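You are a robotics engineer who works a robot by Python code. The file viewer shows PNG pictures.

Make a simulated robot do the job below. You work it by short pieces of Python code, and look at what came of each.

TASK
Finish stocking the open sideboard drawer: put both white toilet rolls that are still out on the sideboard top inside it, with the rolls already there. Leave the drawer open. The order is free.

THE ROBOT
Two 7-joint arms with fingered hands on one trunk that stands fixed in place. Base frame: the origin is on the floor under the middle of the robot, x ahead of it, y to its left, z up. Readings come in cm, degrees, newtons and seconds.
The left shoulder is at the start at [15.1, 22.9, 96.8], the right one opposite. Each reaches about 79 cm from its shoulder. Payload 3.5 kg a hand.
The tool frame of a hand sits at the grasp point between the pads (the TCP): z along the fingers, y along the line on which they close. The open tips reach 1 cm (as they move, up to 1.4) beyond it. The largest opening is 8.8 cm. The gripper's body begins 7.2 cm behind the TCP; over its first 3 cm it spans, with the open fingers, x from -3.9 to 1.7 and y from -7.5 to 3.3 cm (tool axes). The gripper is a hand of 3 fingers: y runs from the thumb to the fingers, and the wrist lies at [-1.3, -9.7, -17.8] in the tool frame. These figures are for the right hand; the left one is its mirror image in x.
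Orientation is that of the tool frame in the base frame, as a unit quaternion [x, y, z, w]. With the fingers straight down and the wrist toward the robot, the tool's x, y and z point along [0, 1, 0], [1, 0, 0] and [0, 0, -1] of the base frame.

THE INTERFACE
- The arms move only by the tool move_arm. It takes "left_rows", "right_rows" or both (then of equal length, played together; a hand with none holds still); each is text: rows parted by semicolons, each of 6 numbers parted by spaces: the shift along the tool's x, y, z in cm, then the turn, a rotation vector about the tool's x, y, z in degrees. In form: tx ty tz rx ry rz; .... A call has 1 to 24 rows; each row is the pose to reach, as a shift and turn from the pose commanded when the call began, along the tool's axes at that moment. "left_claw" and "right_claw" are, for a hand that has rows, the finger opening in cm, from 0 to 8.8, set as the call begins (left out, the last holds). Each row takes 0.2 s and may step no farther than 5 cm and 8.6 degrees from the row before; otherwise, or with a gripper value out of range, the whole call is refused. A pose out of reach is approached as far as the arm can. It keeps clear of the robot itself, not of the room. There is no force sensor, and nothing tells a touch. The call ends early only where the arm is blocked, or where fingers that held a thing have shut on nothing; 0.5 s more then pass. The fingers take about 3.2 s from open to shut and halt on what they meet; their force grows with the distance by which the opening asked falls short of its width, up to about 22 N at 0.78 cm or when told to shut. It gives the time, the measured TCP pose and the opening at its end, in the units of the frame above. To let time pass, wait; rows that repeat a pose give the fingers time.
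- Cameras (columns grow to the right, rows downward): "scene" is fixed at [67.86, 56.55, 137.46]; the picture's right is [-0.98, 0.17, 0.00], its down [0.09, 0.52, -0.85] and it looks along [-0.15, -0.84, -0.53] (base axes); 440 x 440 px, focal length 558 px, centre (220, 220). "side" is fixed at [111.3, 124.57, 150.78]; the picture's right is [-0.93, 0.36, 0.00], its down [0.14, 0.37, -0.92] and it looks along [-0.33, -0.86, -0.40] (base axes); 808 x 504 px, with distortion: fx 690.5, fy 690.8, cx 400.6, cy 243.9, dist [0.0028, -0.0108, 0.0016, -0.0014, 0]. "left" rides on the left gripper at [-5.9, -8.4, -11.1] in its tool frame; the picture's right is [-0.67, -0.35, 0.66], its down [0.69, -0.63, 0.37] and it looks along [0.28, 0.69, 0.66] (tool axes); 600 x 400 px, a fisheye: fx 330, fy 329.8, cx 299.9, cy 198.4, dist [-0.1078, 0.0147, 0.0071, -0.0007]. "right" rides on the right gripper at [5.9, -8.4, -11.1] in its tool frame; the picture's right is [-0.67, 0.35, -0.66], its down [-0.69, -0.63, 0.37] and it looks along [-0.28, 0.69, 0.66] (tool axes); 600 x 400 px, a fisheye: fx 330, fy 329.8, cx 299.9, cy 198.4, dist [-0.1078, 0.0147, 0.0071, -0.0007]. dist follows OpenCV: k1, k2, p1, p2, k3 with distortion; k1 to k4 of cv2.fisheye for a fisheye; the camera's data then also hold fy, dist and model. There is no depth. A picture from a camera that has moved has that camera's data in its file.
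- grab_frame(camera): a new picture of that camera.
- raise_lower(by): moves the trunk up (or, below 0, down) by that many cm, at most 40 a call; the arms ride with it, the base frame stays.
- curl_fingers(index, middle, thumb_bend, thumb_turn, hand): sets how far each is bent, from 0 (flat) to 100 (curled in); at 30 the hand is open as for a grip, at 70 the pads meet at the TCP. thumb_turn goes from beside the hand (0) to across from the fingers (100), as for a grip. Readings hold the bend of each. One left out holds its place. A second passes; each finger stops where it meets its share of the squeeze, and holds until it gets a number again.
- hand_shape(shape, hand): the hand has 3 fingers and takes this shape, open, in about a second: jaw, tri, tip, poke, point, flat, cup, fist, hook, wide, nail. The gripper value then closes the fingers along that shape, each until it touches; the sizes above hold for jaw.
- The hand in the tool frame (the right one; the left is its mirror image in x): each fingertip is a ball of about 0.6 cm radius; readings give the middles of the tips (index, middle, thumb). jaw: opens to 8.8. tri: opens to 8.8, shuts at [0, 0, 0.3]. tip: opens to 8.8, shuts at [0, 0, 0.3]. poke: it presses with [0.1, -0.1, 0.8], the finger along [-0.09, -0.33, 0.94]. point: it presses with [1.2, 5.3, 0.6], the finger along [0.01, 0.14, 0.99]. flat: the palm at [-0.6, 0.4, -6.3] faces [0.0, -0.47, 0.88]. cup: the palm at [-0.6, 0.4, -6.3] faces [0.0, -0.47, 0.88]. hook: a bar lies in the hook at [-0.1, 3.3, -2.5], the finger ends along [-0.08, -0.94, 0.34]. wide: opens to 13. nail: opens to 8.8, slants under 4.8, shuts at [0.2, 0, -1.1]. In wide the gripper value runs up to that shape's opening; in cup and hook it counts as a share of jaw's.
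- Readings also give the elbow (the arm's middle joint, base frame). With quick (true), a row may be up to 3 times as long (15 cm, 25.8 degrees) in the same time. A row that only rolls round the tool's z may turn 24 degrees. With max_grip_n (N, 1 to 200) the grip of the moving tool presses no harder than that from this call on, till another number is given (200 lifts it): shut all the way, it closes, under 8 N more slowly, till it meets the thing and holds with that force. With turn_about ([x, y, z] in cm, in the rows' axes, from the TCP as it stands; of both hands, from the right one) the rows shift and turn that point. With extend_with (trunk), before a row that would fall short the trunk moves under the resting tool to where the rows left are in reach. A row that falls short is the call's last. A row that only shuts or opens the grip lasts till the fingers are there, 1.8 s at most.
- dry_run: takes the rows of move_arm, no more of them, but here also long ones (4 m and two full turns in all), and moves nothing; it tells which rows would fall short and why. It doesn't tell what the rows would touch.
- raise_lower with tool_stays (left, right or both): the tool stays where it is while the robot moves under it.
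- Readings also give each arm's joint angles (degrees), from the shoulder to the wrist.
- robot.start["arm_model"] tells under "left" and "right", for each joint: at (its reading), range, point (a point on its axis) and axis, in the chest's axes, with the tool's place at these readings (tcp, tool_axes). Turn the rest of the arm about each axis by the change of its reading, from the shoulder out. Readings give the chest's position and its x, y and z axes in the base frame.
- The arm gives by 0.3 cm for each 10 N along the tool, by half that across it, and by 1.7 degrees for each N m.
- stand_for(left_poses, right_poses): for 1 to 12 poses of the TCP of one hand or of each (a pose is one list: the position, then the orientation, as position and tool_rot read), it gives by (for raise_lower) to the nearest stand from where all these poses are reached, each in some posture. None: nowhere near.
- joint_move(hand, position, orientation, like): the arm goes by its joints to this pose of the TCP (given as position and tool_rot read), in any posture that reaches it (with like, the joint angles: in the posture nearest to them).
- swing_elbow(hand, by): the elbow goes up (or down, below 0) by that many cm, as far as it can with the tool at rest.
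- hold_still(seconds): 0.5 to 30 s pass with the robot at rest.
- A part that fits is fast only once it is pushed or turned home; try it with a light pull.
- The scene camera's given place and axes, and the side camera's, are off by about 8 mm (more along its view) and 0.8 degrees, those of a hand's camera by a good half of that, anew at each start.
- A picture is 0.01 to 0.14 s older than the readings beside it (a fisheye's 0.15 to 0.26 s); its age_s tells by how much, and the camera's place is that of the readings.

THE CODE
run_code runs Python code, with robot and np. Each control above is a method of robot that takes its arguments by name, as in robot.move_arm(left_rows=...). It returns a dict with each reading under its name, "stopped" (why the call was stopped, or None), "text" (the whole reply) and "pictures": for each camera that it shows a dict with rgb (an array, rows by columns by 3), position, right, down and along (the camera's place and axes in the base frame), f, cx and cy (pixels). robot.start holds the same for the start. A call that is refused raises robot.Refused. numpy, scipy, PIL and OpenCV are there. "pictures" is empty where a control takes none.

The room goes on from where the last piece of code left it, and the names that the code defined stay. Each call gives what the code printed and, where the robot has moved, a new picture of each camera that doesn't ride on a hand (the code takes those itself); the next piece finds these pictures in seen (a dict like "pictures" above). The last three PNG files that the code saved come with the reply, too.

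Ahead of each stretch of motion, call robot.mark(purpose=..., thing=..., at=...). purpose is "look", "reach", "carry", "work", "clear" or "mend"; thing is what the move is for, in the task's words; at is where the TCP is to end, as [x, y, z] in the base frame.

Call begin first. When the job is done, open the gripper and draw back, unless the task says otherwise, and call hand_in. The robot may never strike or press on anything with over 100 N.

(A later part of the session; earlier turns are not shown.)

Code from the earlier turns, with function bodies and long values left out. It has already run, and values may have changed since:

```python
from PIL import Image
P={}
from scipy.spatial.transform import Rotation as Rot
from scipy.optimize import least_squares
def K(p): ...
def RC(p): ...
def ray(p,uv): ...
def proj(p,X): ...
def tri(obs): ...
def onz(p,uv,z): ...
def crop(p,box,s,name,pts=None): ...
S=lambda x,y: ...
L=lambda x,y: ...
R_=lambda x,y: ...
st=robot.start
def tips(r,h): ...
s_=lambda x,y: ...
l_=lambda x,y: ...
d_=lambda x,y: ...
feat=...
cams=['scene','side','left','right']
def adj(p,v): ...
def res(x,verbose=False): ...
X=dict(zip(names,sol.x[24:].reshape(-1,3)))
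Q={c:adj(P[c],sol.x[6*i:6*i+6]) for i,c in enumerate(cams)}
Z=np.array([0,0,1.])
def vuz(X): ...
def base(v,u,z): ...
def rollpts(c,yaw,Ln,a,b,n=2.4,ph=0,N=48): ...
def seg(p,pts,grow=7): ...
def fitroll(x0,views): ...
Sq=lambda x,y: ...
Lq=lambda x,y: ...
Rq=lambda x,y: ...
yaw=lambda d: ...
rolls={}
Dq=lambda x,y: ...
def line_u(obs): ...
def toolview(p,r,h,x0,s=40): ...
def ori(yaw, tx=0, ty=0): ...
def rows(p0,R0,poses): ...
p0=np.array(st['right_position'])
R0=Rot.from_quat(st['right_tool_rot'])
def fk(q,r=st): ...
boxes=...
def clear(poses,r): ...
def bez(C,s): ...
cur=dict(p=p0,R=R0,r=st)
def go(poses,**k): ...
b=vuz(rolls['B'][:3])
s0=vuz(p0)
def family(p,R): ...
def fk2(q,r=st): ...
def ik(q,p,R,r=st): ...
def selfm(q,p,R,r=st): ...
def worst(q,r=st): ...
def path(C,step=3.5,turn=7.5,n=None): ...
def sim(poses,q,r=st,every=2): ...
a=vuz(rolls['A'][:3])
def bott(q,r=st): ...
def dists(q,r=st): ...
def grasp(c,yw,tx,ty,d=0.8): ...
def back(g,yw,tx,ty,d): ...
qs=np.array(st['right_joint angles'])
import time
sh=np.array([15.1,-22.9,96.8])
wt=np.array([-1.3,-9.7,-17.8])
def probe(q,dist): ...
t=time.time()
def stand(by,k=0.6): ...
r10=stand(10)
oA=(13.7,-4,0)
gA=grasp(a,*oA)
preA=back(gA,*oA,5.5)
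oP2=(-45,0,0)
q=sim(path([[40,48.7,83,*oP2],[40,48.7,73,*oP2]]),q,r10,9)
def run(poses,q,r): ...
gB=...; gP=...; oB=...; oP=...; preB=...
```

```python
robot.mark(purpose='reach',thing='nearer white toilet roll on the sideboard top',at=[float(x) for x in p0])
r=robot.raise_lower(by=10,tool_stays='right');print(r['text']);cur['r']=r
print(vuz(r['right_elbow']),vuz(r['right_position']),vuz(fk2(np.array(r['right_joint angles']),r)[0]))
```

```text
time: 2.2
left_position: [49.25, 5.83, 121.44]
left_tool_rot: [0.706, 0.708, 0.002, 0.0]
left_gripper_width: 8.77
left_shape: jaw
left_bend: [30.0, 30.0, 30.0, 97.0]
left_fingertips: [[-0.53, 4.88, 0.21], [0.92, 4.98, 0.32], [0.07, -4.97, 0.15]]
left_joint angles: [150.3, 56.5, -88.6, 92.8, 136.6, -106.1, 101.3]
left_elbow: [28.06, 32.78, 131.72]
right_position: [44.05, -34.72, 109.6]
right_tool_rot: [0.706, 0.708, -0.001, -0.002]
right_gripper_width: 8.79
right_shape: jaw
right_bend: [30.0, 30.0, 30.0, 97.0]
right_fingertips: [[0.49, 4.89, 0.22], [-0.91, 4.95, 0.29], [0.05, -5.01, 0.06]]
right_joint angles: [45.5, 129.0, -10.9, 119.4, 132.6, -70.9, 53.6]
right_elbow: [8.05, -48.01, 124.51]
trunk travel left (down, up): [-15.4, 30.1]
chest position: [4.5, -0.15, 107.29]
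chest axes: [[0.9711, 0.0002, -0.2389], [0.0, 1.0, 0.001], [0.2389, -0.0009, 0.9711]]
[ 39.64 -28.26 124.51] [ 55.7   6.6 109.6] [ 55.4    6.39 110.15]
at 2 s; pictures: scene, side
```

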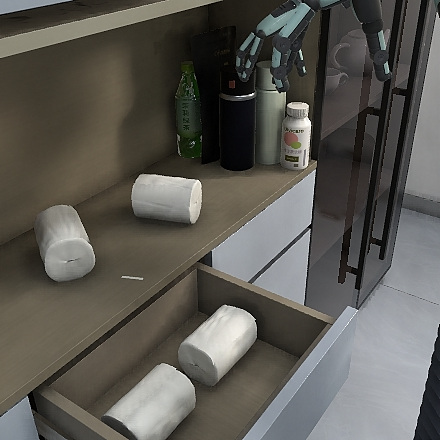

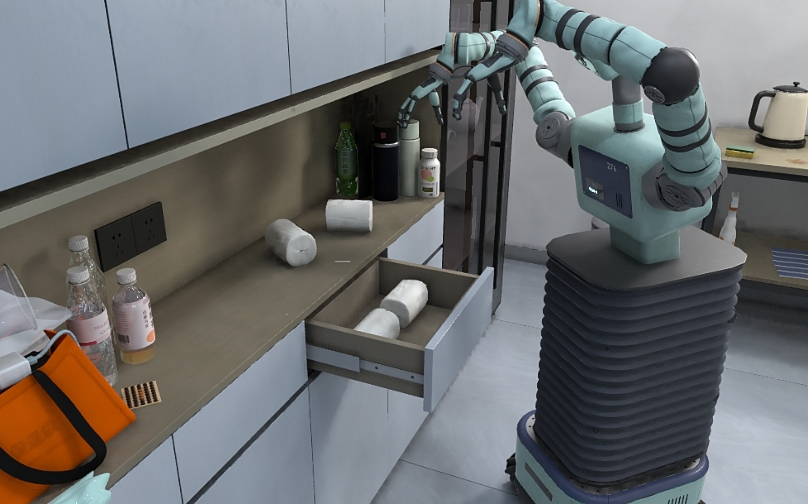

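```python
r1=r;q1=np.array(r['right_joint angles'])
# hand camera corrections, kept in the camera's own frame
CORR={c:(RC(P[c])@(Q[c]['position']-P[c]['position']),RC(Q[c])@np.linalg.inv(RC(P[c]))) for c in cams}
def snap(c):
    p=robot.grab_frame(camera=c)['pictures'][c];q=dict(p);dp,dR=CORR[c]
    q['position']=p['position']+RC(p).T@dp;q['right'],q['down'],q['along']=dR@RC(p);q['raw']=p;return q
def drawerpts():
    o=[]
    for z in (77.9,68.1):
        for v in (34.35,60): o+=[base(v,u,z) for u in np.linspace(23.5,56.9,30)]
        for u in (23.5,56.9): o+=[base(v,u,z) for v in np.linspace(34.35,60,24)]
    return np.array(o)
def allpts(ns='ABCD'): return np.vstack([drawerpts()]+[rollpts(rolls[n][:3],*rolls[n][3:]) for n in ns])
L1=snap('left');crop(L1,(330,20,600,330),4,'a.png',proj(L1,allpts()))
for tx,ty in [(0,0),(6,0),(3,-5),(6,-8),(10,-8)]:
    oB=(66.3,tx,ty);gB=grasp(b,*oB);preB=back(gB,*oB,5.5);oP=(-45,tx,ty);gP=grasp([40,31.8,72.1],*oP)
    qa,m1=run(path([[*s0,0],[53,8.5,97,12],[53,12,92.5,40,tx/2,ty/2],[*preB,*oB]])+path([[*preB,*oB],[*gB,*oB]]),q1,r1)
    qb,m2=run(path([[*gB,*oB],[*(gB+8*Z),*oB],[58,31,93,20,tx,ty],[40,31.8,88,*oP],[40,31.8,83,*oP]])+path([[40,31.8,83,*oP],[*gP,*oP]]),qa,r1)
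    print(tx,ty,qa.round(),vuz(fk2(qa,r1)[2][3]).round(),m1,'|',qb.round(),m2)
oB=(66.3,5,-8);gB=grasp(b,*oB);preB=back(gB,*oB,5.5)
q=sim(path([[*s0,0],[53,8.5,97,12],[53,12,92.5,40,3,-4],[*preB,*oB]]),q1,r1,1)
for ent in [[55,14,93.5,40,3,-6],[60,15,93,50,4,-8]]:
  for ez in (112,116):
    F=selfm([90,86,-70,100,130,-65,0],base(*ent[:3]),ori(*ent[3:]),r1);qe=min(F,key=lambda q:abs(fk2(q,r1)[2][3][2]-ez))
    print(ent,qe.round())
    for s in np.linspace(0,1,6):
        q=q1+(qe-q1)*s;p,M,J,_=fk2(q,r1);print('   ',vuz(p).round(),vuz(J[5]).round(),vuz(J[3]).round(),bott(q,r1))
    q=sim(path([ent,[*preB,*oB],[*preB,*oB],[*gB,*oB]],step=2),qe,r1,every=3)
```

```text
0 0 [ 69.  61. -34.  51. 134. -99. -37.] [ 54.  -9. 102.] [2.7 1.8 3.2] | [  86.   28.  -88.   95.   90. -124.  178.] [3.1 4.3 7.9]
6 0 [  70.   60.  -33.   52.  128. -103.  -32.] [ 54.  -8. 102.] [3.3 2.  3.2] | [  86.   31.  -86.   95.   91. -117.  171.] [3.6 6.1 6.9]
3 -5 [ 65.  63. -31.  59. 126. -95. -36.] [ 54. -11. 101.] [2.1 1.8 3.2] | [  87.   27.  -88.   91.   96. -123.  172.] [2.4 4.9 7.3]
6 -8 [ 64.  63. -29.  64. 121. -95. -34.] [ 53. -11. 101.] [1.8 1.8 3.2] | [  88.   27.  -87.   89.   99. -122.  167.] [2.1 5.4 6.9]
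10 -8 [ 65.  61. -29.  64. 118. -98. -31.] [ 54. -10. 101.] [2.  2.  3.2] | [  87.   28.  -85.   88.   99. -118.  163.] [2.3 6.6 6.4]
0 [ 55.3   6.8 108.4] [ 45. 128. -12. 122. 129. -68.  54.] [ 40. -28. 124.] (3.2, 'upper')
1 [ 54.8   7.3 105.7] [ 47. 125. -16. 125. 124. -65.  52.] [ 41. -28. 123.] (4.5, 'upper')
2 [ 54.4   8.1 102.4] [ 46. 121. -20. 128. 119. -61.  49.] [ 43. -28. 122.] (4.6, 'upper')
3 [54.4  9.1 99.4] [ 45. 115. -21. 128. 114. -60.  44.] [ 45. -28. 119.] (4.7, 'upper')
4 [55.1 10.2 97.1] [ 44. 107. -21. 125. 112. -63.  36.] [ 47. -27. 116.] (4.9, 'upper')
5 [56.2 11.3 95.4] [ 45.  99. -22. 121. 113. -67.  27.] [ 49. -26. 112.] (4.8, 'tall')
6 [58.  12.5 94.2] [ 47.  92. -23. 114. 115. -72.  17.] [ 50. -24. 109.] (3.5, 'tall')
7 [60.3 13.7 93.3] [ 50.  86. -25. 106. 118. -78.   6.] [ 52. -22. 107.] (2.7, 'tall')
8 [63.3 14.9 92.7] [ 55.  79. -27.  96. 121. -84.  -5.] [ 53. -19. 105.] (1.9, 'tall')
9 [66.5 16.1 92.4] [ 60.  74. -28.  84. 124. -91. -15.] [ 53. -16. 104.] (2.6, 'tall')
10 [69.1 17.  92.2] [ 65.  69. -29.  73. 125. -96. -23.] [ 54. -13. 104.] (3.1, 'white')
11 [70.5 17.4 92.2] [ 68.  66. -30.  67. 126. -99. -28.] [ 54. -11. 104.] (3.2, 'white')
[55, 14, 93.5, 40, 3, -6] [ 63.  96. -44. 121. 109. -64.  23.]
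    [ 55.   6. 110.] [ 49.  -1. 128.] [ 40. -28. 125.] (19.3, 11.5, 2.9)
    [ 57.   7. 107.] [ 52.  -1. 125.] [ 42. -28. 122.] (17.4, 9.3, 2.0)
    [ 57.   8. 104.] [ 53.  -1. 122.] [ 44. -28. 119.] (16.0, 7.5, 1.0)
    [ 57.   9. 100.] [ 54.   1. 118.] [ 47. -27. 117.] (14.3, 6.2, 1.5)
    [56. 12. 97.] [ 54.   3. 115.] [ 49. -25. 114.] (12.0, 5.1, 3.9)
    [55. 14. 94.] [ 54.   5. 112.] [ 50. -23. 112.] (10.3, 3.7, 7.0)
0 [55.8 14.2 93.4] [ 63.  95. -44. 119. 110. -65.  19.] [ 51. -23. 112.] (3.5, 'tall')
3 [61.1 15.3 93. ] [ 65.  88. -43. 103. 120. -70.  -2.] [ 52. -20. 109.] (2.1, 'tall')
6 [66.6 16.6 92.2] [ 68.  79. -43.  84. 127. -81. -21.] [ 53. -16. 107.] (2.3, 'tall')
9 [70.9 17.3 89.1] [ 70.  70. -43.  66. 130. -87. -36.] [ 54. -12. 105.] (3.5, 'mint')
11 [71.4 17.3 86.8] [ 69.  68. -43.  64. 129. -85. -39.] [ 54. -12. 104.] (3.2, 'white')
[55, 14, 93.5, 40, 3, -6] [ 95. 100. -80. 123. 108. -55.  19.]
    [ 55.   6. 110.] [ 49.  -1. 128.] [ 40. -28. 125.] (19.3, 11.5, 2.9)
    [ 57.   6. 107.] [ 52.  -2. 125.] [ 42. -29. 122.] (16.9, 9.0, 1.7)
    [ 58.   7. 103.] [ 54.  -2. 121.] [ 44. -29. 120.] (15.0, 7.3, 0.4)
    [ 58.   9. 100.] [ 55.  -0. 118.] [ 46. -28. 118.] (13.9, 6.2, 1.4)
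    [57. 12. 97.] [ 55.   2. 114.] [ 48. -25. 116.] (12.3, 5.5, 4.1)
    [55. 14. 93.] [ 54.   5. 112.] [ 50. -23. 116.] (11.7, 4.4, 6.2)
0 [55.8 14.2 93.4] [ 95.  99. -81. 120. 110. -55.  15.] [ 50. -23. 116.] (4.2, 'tall')
3 [61.1 15.3 93. ] [ 93.  94. -80. 104. 124. -57. -10.] [ 51. -20. 115.] (2.9, 'tall')
6 [66.6 16.6 92.2] [ 90.  85. -78.  85. 138. -66. -31.] [ 53. -16. 113.] (2.7, 'tall')
9 [70.9 17.3 89.1] [ 87.  76. -76.  67. 145. -73. -47.] [ 54. -12. 110.] (4.7, 'mint')
11 [71.4 17.3 86.8] [ 84.  74. -76.  65. 144. -71. -50.] [ 54. -12. 109.] (4.1, 'mint')
[60, 15, 93, 50, 4, -8] [ 73.  93. -56. 108. 119. -64.  -2.]
    [ 55.   6. 110.] [ 49.  -1. 128.] [ 40. -28. 125.] (19.3, 11.5, 2.9)
    [ 58.   6. 108.] [ 53.  -2. 125.] [ 42. -29. 122.] (16.6, 8.4, 0.7)
    [ 59.   7. 104.] [ 56.  -2. 122.] [ 45. -28. 119.] (15.0, 6.1, -1.8)
    [ 60.   9. 101.] [ 58.   0. 118.] [ 47. -26. 116.] (12.3, 4.6, -0.9)
    [61. 12. 97.] [ 59.   3. 115.] [ 50. -24. 114.] (9.6, 3.6, 2.6)
    [60. 15. 93.] [ 60.   7. 111.] [ 51. -21. 112.] (7.9, 2.7, 6.1)
0 [60.8 15.2 92.9] [ 73.  92. -56. 105. 120. -65.  -5.] [ 52. -21. 112.] (2.5, 'tall')
3 [65.6 16.3 92.5] [ 75.  84. -55.  88. 129. -73. -22.] [ 53. -17. 110.] (2.0, 'tall')
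6 [70.4 17.3 90.6] [ 76.  74. -54.  69. 135. -82. -37.] [ 54. -13. 108.] (3.9, 'mint')
9 [71.4 17.3 86.8] [ 73.  71. -54.  64. 134. -80. -43.] [ 54. -12. 106.] (3.4, 'mint')
[60, 15, 93, 50, 4, -8] [101.  95. -89. 108. 122. -54.  -8.]
    [ 55.   6. 110.] [ 49.  -1. 128.] [ 40. -28. 125.] (19.3, 11.5, 2.9)
    [ 58.   6. 107.] [ 54.  -3. 125.] [ 42. -29. 122.] (16.2, 8.1, 0.6)
    [ 60.   7. 104.] [ 57.  -3. 121.] [ 45. -28. 119.] (13.8, 5.7, -2.3)
    [ 60.  10. 100.] [ 59.  -0. 117.] [ 47. -27. 117.] (11.6, 4.5, 0.0)
    [60. 12. 96.] [ 60.   3. 114.] [ 49. -24. 116.] (9.8, 3.9, 3.4)
    [60. 15. 93.] [ 60.   7. 111.] [ 51. -21. 116.] (9.5, 3.4, 5.1)
0 [60.8 15.2 92.9] [100.  94. -89. 106. 124. -54. -12.] [ 51. -20. 116.] (3.2, 'tall')
3 [65.6 16.3 92.5] [ 97.  87. -87.  89. 138. -61. -31.] [ 52. -17. 115.] (2.8, 'tall')
6 [70.4 17.3 90.6] [ 93.  78. -84.  69. 148. -71. -47.] [ 54. -13. 112.] (4.8, 'tall')
9 [71.4 17.3 86.8] [ 89.  75. -84.  65. 149. -68. -53.] [ 54. -12. 110.] (4.5, 'mint')
at 2 s; pictures: a.png
```

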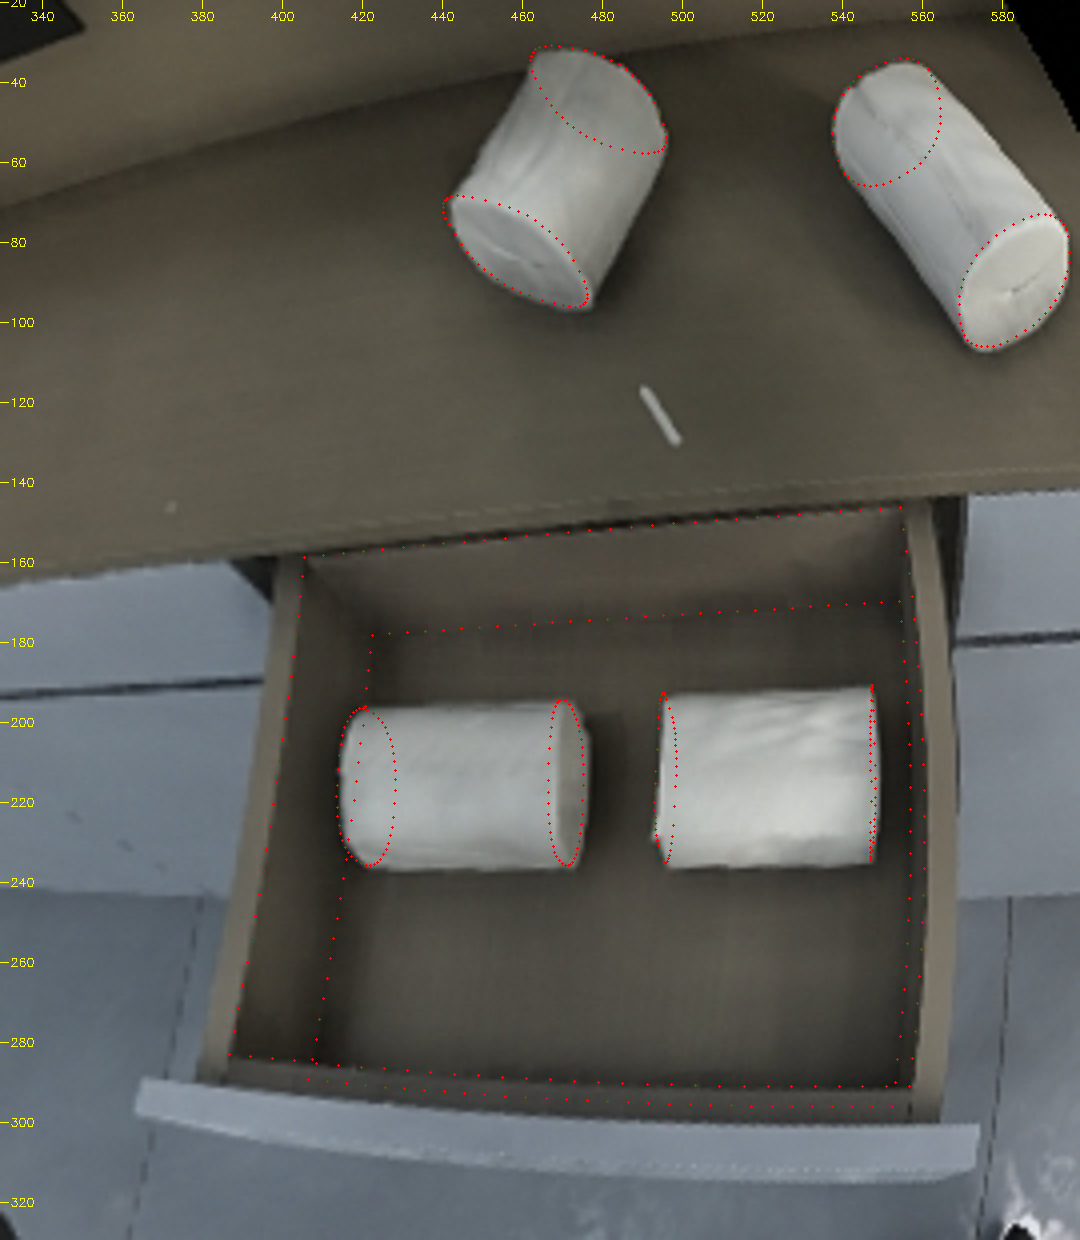

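```python
cur['p']=np.array(r1['right_position']);cur['R']=Rot.from_quat(r1['right_tool_rot'])
oB=(66.3,6,-3);gB=grasp(b,*oB);preB=back(gB,*oB,5.5)
ent=[59,14.5,93.3,44,4,-2]
pa=path([[*vuz(cur['p']),0],[53,9,99,8],[53,12,94,25,2,-1],ent])
q=sim(pa,q1,r1,1)
d=robot.dry_run(right_rows=rows(cur['p'],cur['R'],pa+path([ent,[*preB,*oB]])+[(base(*gB),ori(*oB))]));print(d['text'])
if 'every row' in d['text']:
    robot.mark(purpose='reach',thing='nearer white toilet roll on the sideboard top',at=[float(x) for x in base(*gB)])
    r=go(pa)
    R1=snap('right');crop(R1,(0,0,600,400),2,'a.png',proj(R1,allpts()))
```

```text
0 [ 55.3   6.9 108.2] [ 45. 127. -12. 122. 129. -68.  54.] [ 40. -28. 124.] (3.2, 'upper')
1 [ 54.8   7.6 105.6] [ 44. 125. -14. 125. 124. -65.  55.] [ 41. -28. 123.] (4.6, 'upper')
2 [ 54.2   8.6 102.5] [ 42. 121. -14. 128. 117. -62.  54.] [ 43. -28. 122.] (5.0, 'upper')
3 [54.   9.7 99.4] [ 37. 112. -11. 128. 112. -65.  53.] [ 46. -27. 118.] (5.4, 'upper')
4 [54.3 11.  96.8] [ 37.  98. -10. 126. 109. -74.  48.] [ 49. -26. 112.] (5.4, 'tall')
5 [55.2 12.2 95.1] [ 41.  91. -13. 122. 109. -78.  39.] [ 50. -25. 108.] (4.1, 'tall')
6 [56.6 13.3 94. ] [ 44.  86. -16. 116. 112. -81.  29.] [ 51. -23. 106.] (3.2, 'tall')
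7 [58.  14.1 93.5] [ 47.  82. -18. 111. 115. -84.  20.] [ 52. -22. 105.] (2.6, 'tall')
8 [59.  14.5 93.3] [ 49.  80. -19. 107. 117. -86.  16.] [ 52. -21. 104.] (2.3, 'tall')
every row is in reach
right fingertips at the last pose, as now bent (base frame): [[64.1, -33.6, 86.5], [65.5, -34.1, 86.5], [60.6, -42.8, 87.7]]
None 5.1 tcp [59.01 14.42 93.71] aim [59.  14.5 93.3] rot err [-0.06 -0.42 -0.1 ] w 8.8 elbow [ 51.73 -21.09 105.75] [49.7, 83.0, -20.4, 108.2, 117.6, -83.5, 15.1] [4.53, -0.17, 107.31]
at 5 s; pictures: scene, side, a.png
```

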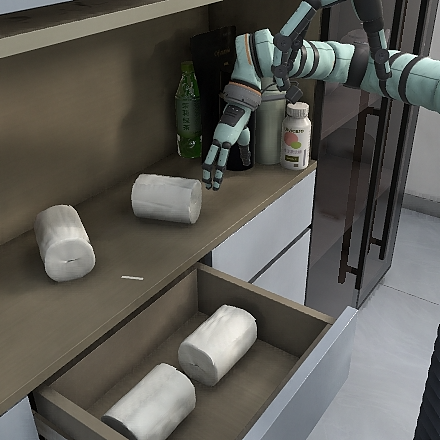

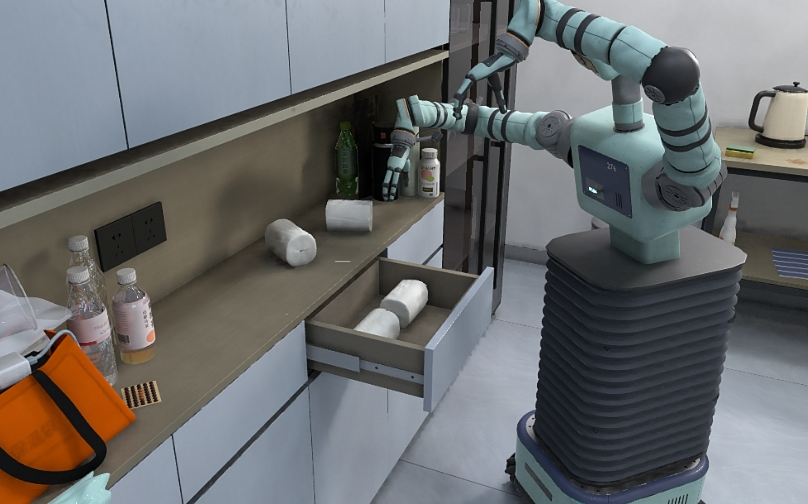

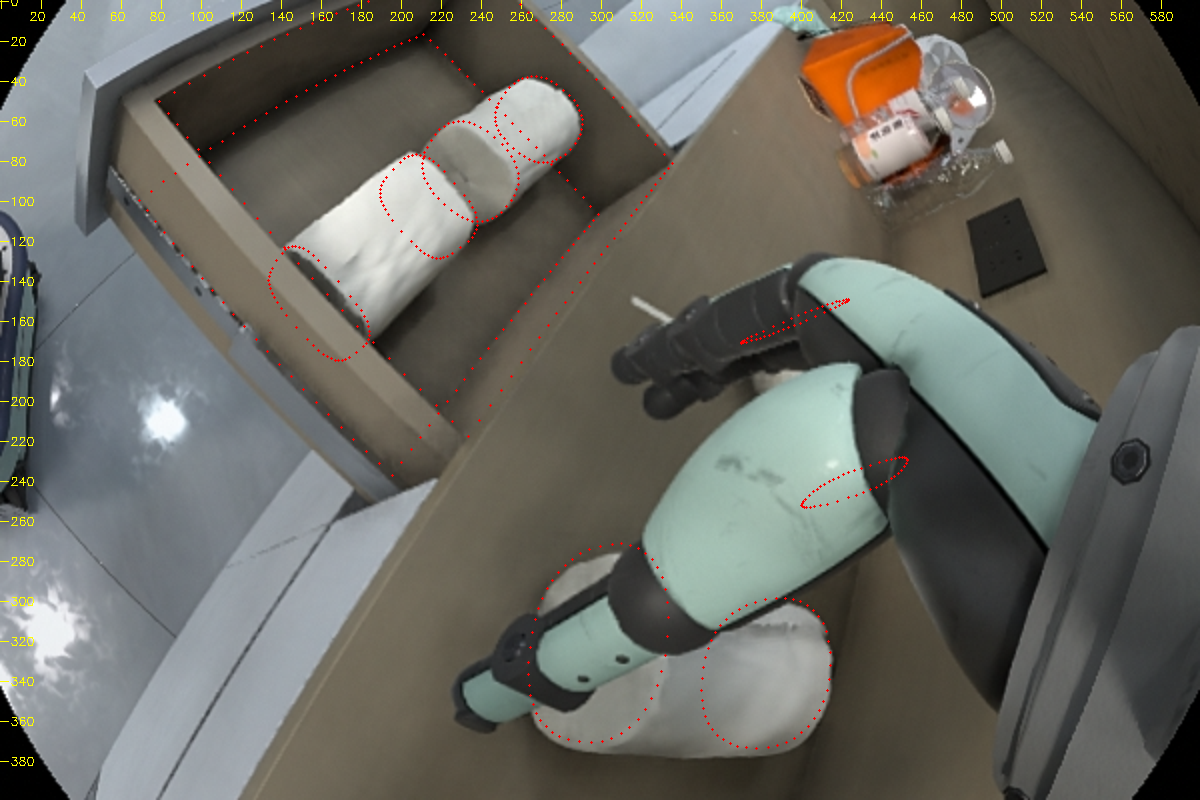

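```python
rE=r;SE=snap('scene');DE=snap('side');LE=snap('left')
oB=(66.3,7,-2);gB=grasp(b,*oB);preB=back(gB,*oB,5.0);oP=(-45,7,-2);gP=grasp([40,31.8,72.1],*oP)
pa=path([ent,[66,16,93,62,6,-2],[*preB,*oB]],step=3)
pb=path([[*preB,*oB],[*gB,*oB]],step=1.5)
pc=path([[*gB,*oB],[*(gB+8*Z),*oB],[58,31,93,20,7,-2],[40,31.8,88,*oP],[40,31.8,83,*oP]])
pd=path([[40,31.8,83,*oP],[*gP,*oP]])
q=sim(pa+pb+pc+pd,r['right_joint angles'],r,2)
d=robot.dry_run(right_rows=rows(cur['p'],cur['R'],pa[1::2]+pb[-1:]+pc+pd[-1:]));print(d['text'])
if 'every row' in d['text'] and run(pa+pb,r['right_joint angles'],r)[1][0]>2.7:
    r=go(pa)
    R2=snap('right');crop(R2,(0,0,600,400),2,'a.png',proj(R2,allpts()))
```

```text
0 [60.2 14.8 93.2] [ 52.  80. -22. 103. 119. -86.  10.] [ 52. -20. 105.] (2.0, 'tall')
2 [65.1 16.  92.8] [ 60.  72. -25.  84. 126. -98.  -7.] [ 53. -15. 103.] (3.0, 'tall')
4 [69.9 17.4 92. ] [  70.   63.  -28.   62.  128. -108.  -21.] [ 54. -10. 103.] (3.4, 'white')
6 [71.1 17.7 91.1] [  72.   60.  -29.   56.  127. -109.  -25.] [ 54.  -8. 103.] (4.0, 'white')
8 [71.3 17.5 88.5] [  69.   59.  -28.   56.  124. -106.  -28.] [ 54.  -8. 102.] (3.2, 'white')
10 [71.4 17.3 86.8] [  68.   59.  -28.   55.  123. -104.  -31.] [ 54.  -8. 101.] (2.8, 'white')
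12 [69.9 18.6 90.2] [  69.   61.  -29.   62.  123. -103.  -19.] [ 54.  -9. 102.] (3.0, 'white')
14 [65.9 21.7 91.7] [ 69.  64. -32.  78. 114. -94.   4.] [ 54. -10. 103.] (2.9, 'white')
16 [61.9 24.2 91.8] [ 70.  65. -38.  90. 104. -90.  29.] [ 54. -10. 103.] (3.3, 'white')
18 [57.9 26.3 91.4] [ 74.  63. -44.  99.  96. -93.  56.] [ 54.  -9. 104.] (4.1, 'white')
20 [53.9 28.1 90.6] [  79.   60.  -51.  104.   92. -101.   84.] [ 54.  -6. 105.] (5.8, 'white')
22 [49.9 29.6 89.5] [  84.   54.  -59.  107.   93. -112.  112.] [ 53.  -2. 105.] (8.6, 'white')
24 [46.  30.7 88.1] [  90.   48.  -68.  106.  100. -122.  139.] [ 52.   2. 106.] (10.2, 'lefthand')
26 [42.1 31.6 85.9] [  96.   41.  -77.  104.  108. -127.  164.] [ 50.   6. 107.] (7.1, 'panel')
28 [40.  31.8 83. ] [  97.   36.  -82.  101.  110. -127.  175.] [ 49.   8. 107.] (3.5, 'panel')
30 [40.  31.8 79.4] [  92.   34.  -82.   99.  104. -125.  173.] [ 49.   8. 104.] (1.6, 'panel')
32 [40.  31.8 74.2] [  86.   31.  -83.   95.   94. -121.  170.] [ 48.   8. 100.] (1.6, 'panel')
33 [40.  31.8 72.9] [  84.   30.  -83.   94.   92. -120.  169.] [47.  8. 99.] (1.6, 'panel')
every row is in reach
right fingertips at the last pose, as now bent (base frame): [[54.6, -8.9, 72.5], [53.6, -9.9, 72.5], [47.3, -2.3, 73.8]]
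None 6.6 tcp [71.05 17.69 92.16] aim [71.01 17.8  91.72] rot err [ 0.09 -0.3   0.23] w 8.8 elbow [ 53.97  -8.77 103.74] [72.6, 62.0, -28.6, 58.4, 128.3, -109.9, -23.2] [4.69, -0.08, 107.16]
at 7 s; pictures: scene, side, a.png
```

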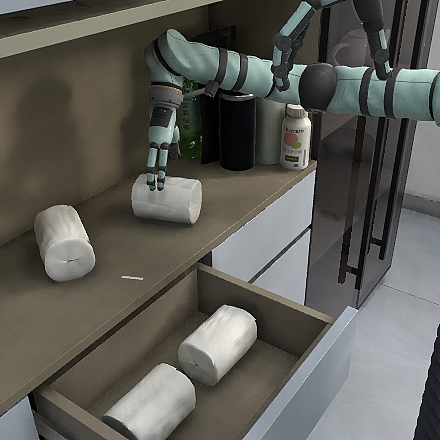

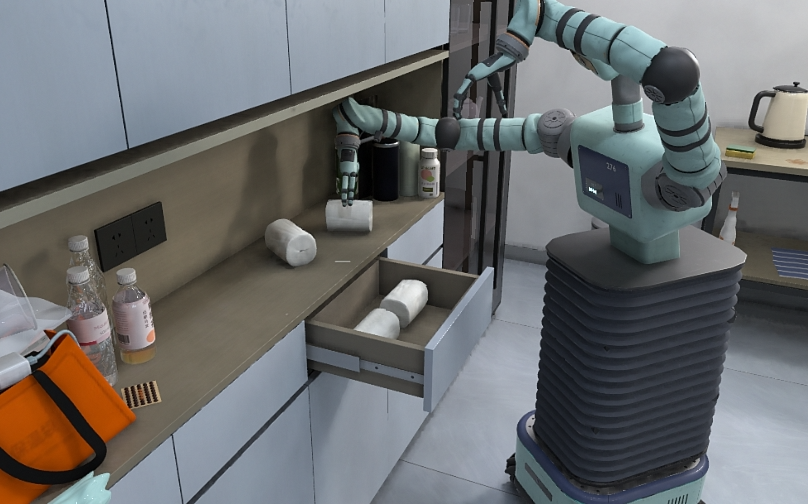

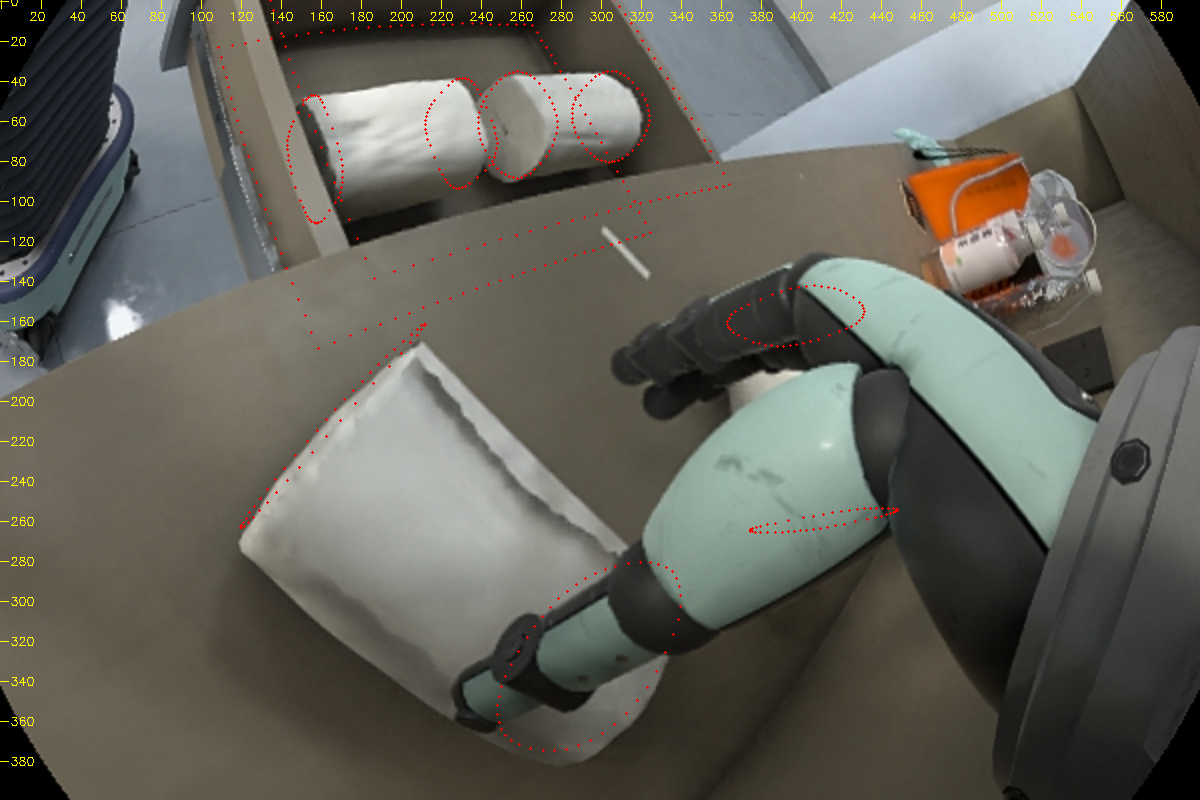

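```python
r2=r;S2=snap('scene');D2=snap('side');L2=snap('left')
T2=tips(r2,'right');print(vuz(T2))
pB=rollpts(rolls['B'][:3],*rolls['B'][3:])
a1=crop(S2,(120,140,220,240),8,None,proj(S2,np.r_[T2,pB]))
a2=crop(L2,(505,10,605,110),8,None,proj(L2,np.r_[T2,pB]))
Image.fromarray(np.hstack([a1,a2])).save('a.png')
XX=np.array(list(X.values()))
crop(R1,(20,10,400,200),4,'b.png',proj(R1,XX));crop(R2,(100,10,420,290),4,'c.png',proj(R2,XX))
for rr,p in [(st,P['right']),(rE,R1['raw']),(r2,R2['raw'])]:
    Rr=Rot.from_quat(rr['right_tool_rot']);print(Rr.inv().apply(p['position']-rr['right_position']),Rr.inv().apply(p['along']).round(3).tolist(),vuz(fk2(np.array(rr['right_joint angles']),rr)[0]-rr['right_position']))
```

```text
[[68.83 22.01 91.34]
 [70.12 22.57 91.32]
 [72.83 13.04 92.69]]
[  5.75  -8.22 -11.07] [-0.286, 0.695, 0.659] [-0.22 -0.29  0.29]
[  5.82  -8.32 -11.13] [-0.285, 0.693, 0.662] [-0.26 -0.21  0.47]
[  5.93  -8.27 -11.01] [-0.285, 0.695, 0.66] [-0.32 -0.06  0.39]
at 7 s; pictures: a.png, b.png, c.png
```

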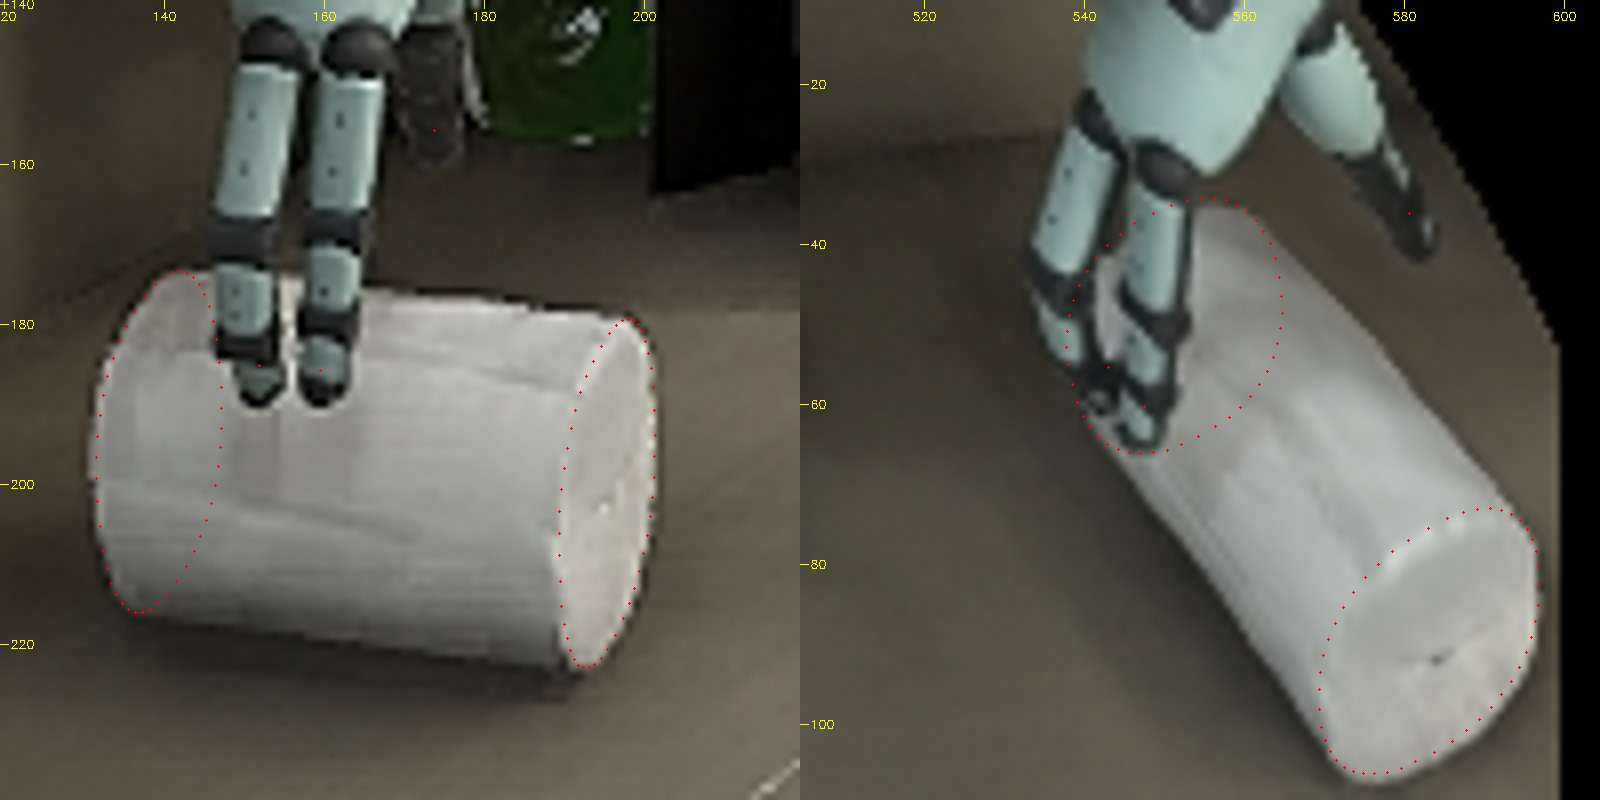

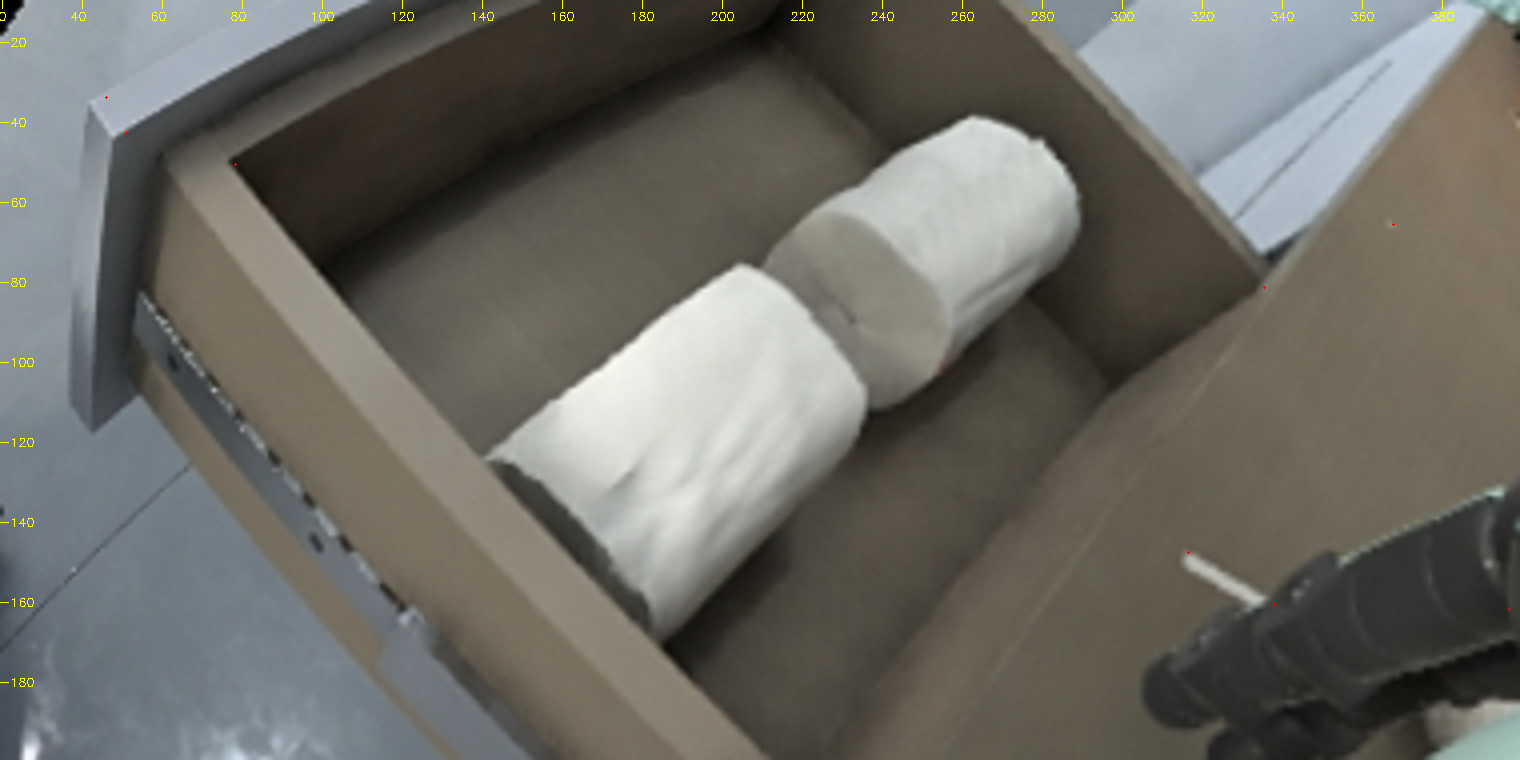

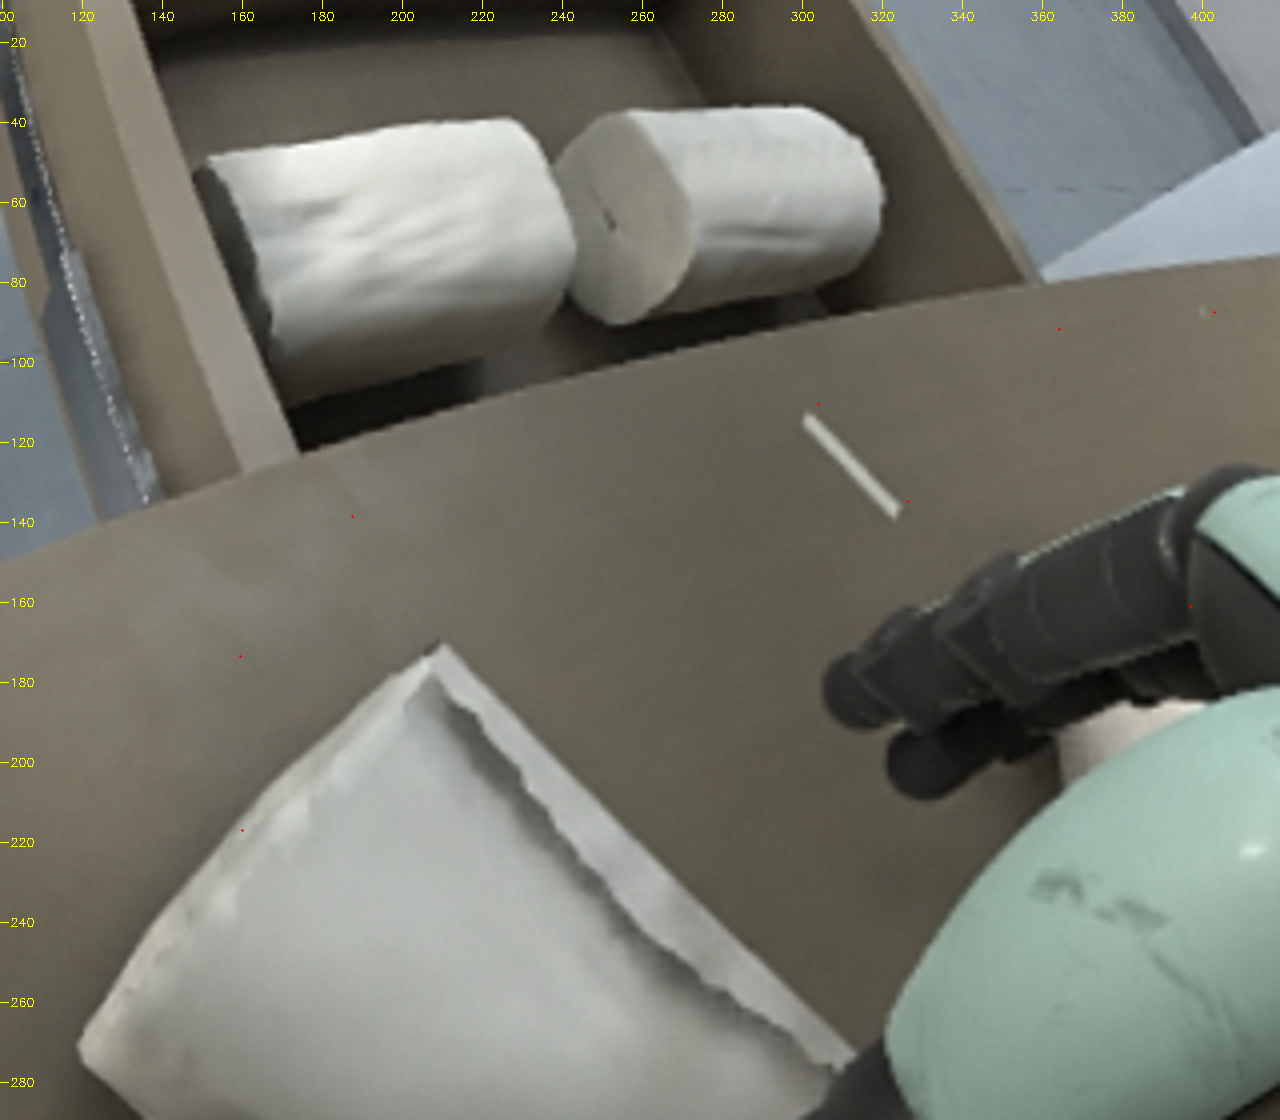

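```python
def camR(p): return Rot.from_matrix(RC(p).T)
stops={'R0':('right',[st],[P['right']]),'R1':('right',[rE],[R1['raw']]),'R2':('right',[r2],[R2['raw']]),
       'L0':('left',[st],[P['left']]),'L1':('left',[r1,rE,r2],[L1['raw'],LE['raw'],L2['raw']])}
ren={'right':'R0','left':'L0'}
F2={n:[(ren.get(c,c),uv) for c,uv in o] for n,o in feat.items()}
F2['pno']=F2['pno'][:2]
cb=lambda x,y:('R1',(20+(x+.5)/4-.5,10+(y+.5)/4-.5));cc=lambda x,y:('R2',(100+(x+.5)/4-.5,10+(y+.5)/4-.5));cl=lambda x,y:('L1',(330+(x+.5)/4-.5,20+(y+.5)/4-.5))
F2['stripb']+=[cb(1185,559),cc(805,416),cl(679,444)];F2['stripa']+=[cc(898,514),cl(642,388)]
F2['dot']+=[cb(1389,224),cc(1202,312),cl(171,507)]
F2['fft']+=[cb(228,160),cl(914,1087)];F2['pfo']+=[cb(90,103),cl(974,1172)];F2['pfi']+=[cb(111,140),cl(980,1125)]
F2['nft']+=[cl(233,1055)];F2['pni']+=[cl(141,1079)];F2['pno']+=[cl(134,1112)];F2['nbt']+=[cl(306,558)];F2['fbt']+=[cl(903,510)]
F2['B']+=[('L1',(584,91.8))]
F2['Dh']=[cb(850,319),cc(611,222)]
tipobs=[('L0',1,'scene',(278.6,182.5)),('L0',2,'scene',(370,168.7)),('R0',0,'scene',(245,76.5)),('R0',2,'scene',(302,71.7)),
('L0',1,'side',(456.3,166)),('L0',2,'side',(499.6,160)),('R0',0,'side',(404.8,124.8)),('R0',1,'side',(402,124)),('R0',2,'side',(441,121.3)),
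('L0',0,'L0',(274.5,192)),('L0',1,'L0',(259,209)),('L0',2,'L0',(342,353)),('R0',0,'R0',(314.5,182.3)),('R0',1,'R0',(330.3,200)),('R0',2,'R0',(240.5,347)),
('R2',0,'scene',(159.7,186.8)),('R2',1,'scene',(151.8,187)),('R2',2,'scene',(173.5,156.5)),('R2',0,'L1',(547,63)),('R2',1,'L1',(542,58.7)),('R2',2,'L1',(581.4,39.3))]
def meanpose(ps,Rs): return np.mean(ps,axis=0),Rot.concatenate(Rs).mean()
def bundle():
    global XB,CAM,HP,MT
    H0={k:meanpose([r[h+'_position'] for r in rs],[Rot.from_quat(r[h+'_tool_rot']) for r in rs]) for k,(h,rs,ps) in stops.items()}
    C0={k:meanpose([p['position'] for p in ps],[camR(p) for p in ps]) for k,(h,rs,ps) in stops.items()}
    M0={h:(np.array([s*5.9,-8.4,-11.1]),Rot.concatenate([H0[k][1].inv()*C0[k][1] for k in stops if stops[k][0]==h]).mean()) for h,s in (('left',-1),('right',1))}
    for k,(h,_,_) in stops.items():
        Rh=C0[k][1]*M0[h][1].inv();H0[k]=meanpose([H0[k][0],C0[k][0]-Rh.apply(M0[h][0])],[H0[k][1],Rh])
    keys=['scene','side','left','right']+list(stops);nm=list(F2);n0=6*len(keys)
    sig=np.array([[.7]*6]*2+[[.3]*6]*2+[[.09]*3+[.15]*3]*len(stops))
    def un(x):
        d=dict(zip(keys,x[:n0].reshape(-1,6)));ap=lambda T,v:(T[0]+v[:3],Rot.from_rotvec(v[3:],degrees=True)*T[1])
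        M={h:ap(M0[h],d[h]) for h in M0};H={k:ap(H0[k],d[k]) for k in stops};C={c:adj(P[c],d[c]) for c in ('scene','side')}
        for k,(h,_,ps) in stops.items():
            q=dict(ps[0]);q['position']=H[k][0]+H[k][1].apply(M[h][0]);q['right'],q['down'],q['along']=(H[k][1]*M[h][1]).as_matrix().T;C[k]=q
        return M,H,C,dict(zip(nm,x[n0:].reshape(-1,3)))
    def res(x):
        M,H,C,Xs=un(x);o=list((x[:n0].reshape(-1,6)/sig).ravel())
        for n in nm:
            for c,uv in F2[n]: o+=list((proj(C[c],Xs[n])[0]-uv)/.6)
        for k,i,c,uv in tipobs:
            h=stops[k][0];o+=list((proj(C[c],H[k][0]+H[k][1].apply(stops[k][1][0][h+'_fingertips'][i]))[0]-uv)/(2 if c==k else .9))
        for a_,b_ in [('stripa','dot'),('stripb','dot'),('ctr','dot'),('fbt','nbt'),('fft','nft'),('fft','fbt'),('pfo','pno'),('pfi','pni'),('pfo','pfi')]: o.append((Xs[a_][2]-Xs[b_][2])/.1)
        return np.r_[o,(Xs['fbt']-Xs['fbb'])[:2]/.1]
    C=un(np.zeros(n0+3*len(nm)))[2]
    s=least_squares(res,np.r_[np.zeros(n0),np.ravel([tri([(C[c],uv) for c,uv in F2[n]])[0] for n in nm])],loss='soft_l1',max_nfev=25)
    MT,HP,CAM,XB=un(s.x);print(np.std(s.fun),abs(s.fun).max());print(dict(zip(keys,s.x[:n0].reshape(-1,6))))
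    for n in XB: print(n,vuz(XB[n]))
    return M0
M0=bundle()
for k in HP: print(k,vuz(HP[k][0]))
for n,vs in [('A',['scene','side','L0','R0','L1']),('B',['scene','side','R0','L1']),('C',['scene','L0','L1']),('D',['scene','L0','R0','L1'])]:
    x,cs,e=fitroll(rolls[n],[CAM[v] for v in vs]);rolls[n]=x;print(n,x,vuz(x[:3]),e)
crop(CAM['R2'],(0,0,600,400),2,'a.png',proj(CAM['R2'],allpts()));crop(CAM['R1'],(0,0,600,400),2,'b.png',proj(CAM['R1'],allpts()))
```

```text
0.586553469453994 2.884521263545613
{'scene': array([ 0.04, -1.56, -0.45, -0.82, -0.54,  0.29]), 'side': array([ 0.27,  0.06,  0.25, -0.07,  0.12, -0.32]), 'left': array([-0.5 , -0.16,  0.09,  0.38, -0.22,  0.  ]), 'right': array([-0.22, -0.1 ,  0.1 ,  0.06,  0.06,  0.1 ]), 'R0': array([-0.01, -0.01,  0.06,  0.03, -0.01,  0.  ]), 'R1': array([-0.02, -0.03, -0.05, -0.08,  0.02,  0.03]), 'R2': array([ 0.02,  0.11,  0.03,  0.1 , -0.01, -0.06]), 'L0': array([-0.02, -0.06, -0.05,  0.  ,  0.07, -0.01]), 'L1': array([ 0.03,  0.03,  0.01, -0.03, -0.02,  0.04])}
stripa [65.53 36.63 81.97]
stripb [62.22 35.04 82.01]
dot [61.96 63.14 82.01]
A [71.51 41.68 85.73]
B [66.59 14.96 85.76]
fbt [60.35 23.35 77.87]
fbb [60.34 23.36 68.  ]
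nbt [60.29 56.78 77.84]
pfo [31.13 19.94 79.82]
pfi [32.79 19.86 79.78]
pno [31.19 60.26 79.83]
pni [32.82 60.31 79.81]
fft [34.52 23.29 77.87]
nft [34.6  56.76 77.84]
ctr [ 59.47 -21.12  82.01]
Dh [50.02 42.45 71.97]
R0 [ 55.68   6.59 109.9 ]
R1 [59.05 14.42 93.67]
R2 [70.95 17.84 92.14]
L0 [ 30.56  38.83 111.62]
L1 [ 30.62  38.92 121.57]
A [ 81.31 -26.57  85.96 -76.17  11.66   3.94   3.8    2.62  -3.32] [76.28 38.71 85.96] 0.3125351150683844
B [ 62.8  -38.5   86.02 -23.81  11.23   3.98   3.91   2.41  -2.45] [71.63 17.18 86.02] 0.2962316133760621
C [ 57.48 -12.79  71.97  44.6   11.75   3.76   3.51   3.37   4.97] [49.69 31.6  71.97] 0.19439698167367828
D [69.51 -0.76 71.93 45.24 11.48  4.01  4.11  2.38 -3.68] [49.69 48.61 71.93] 0.2942848491585055
at 7 s; pictures: a.png, b.png
```

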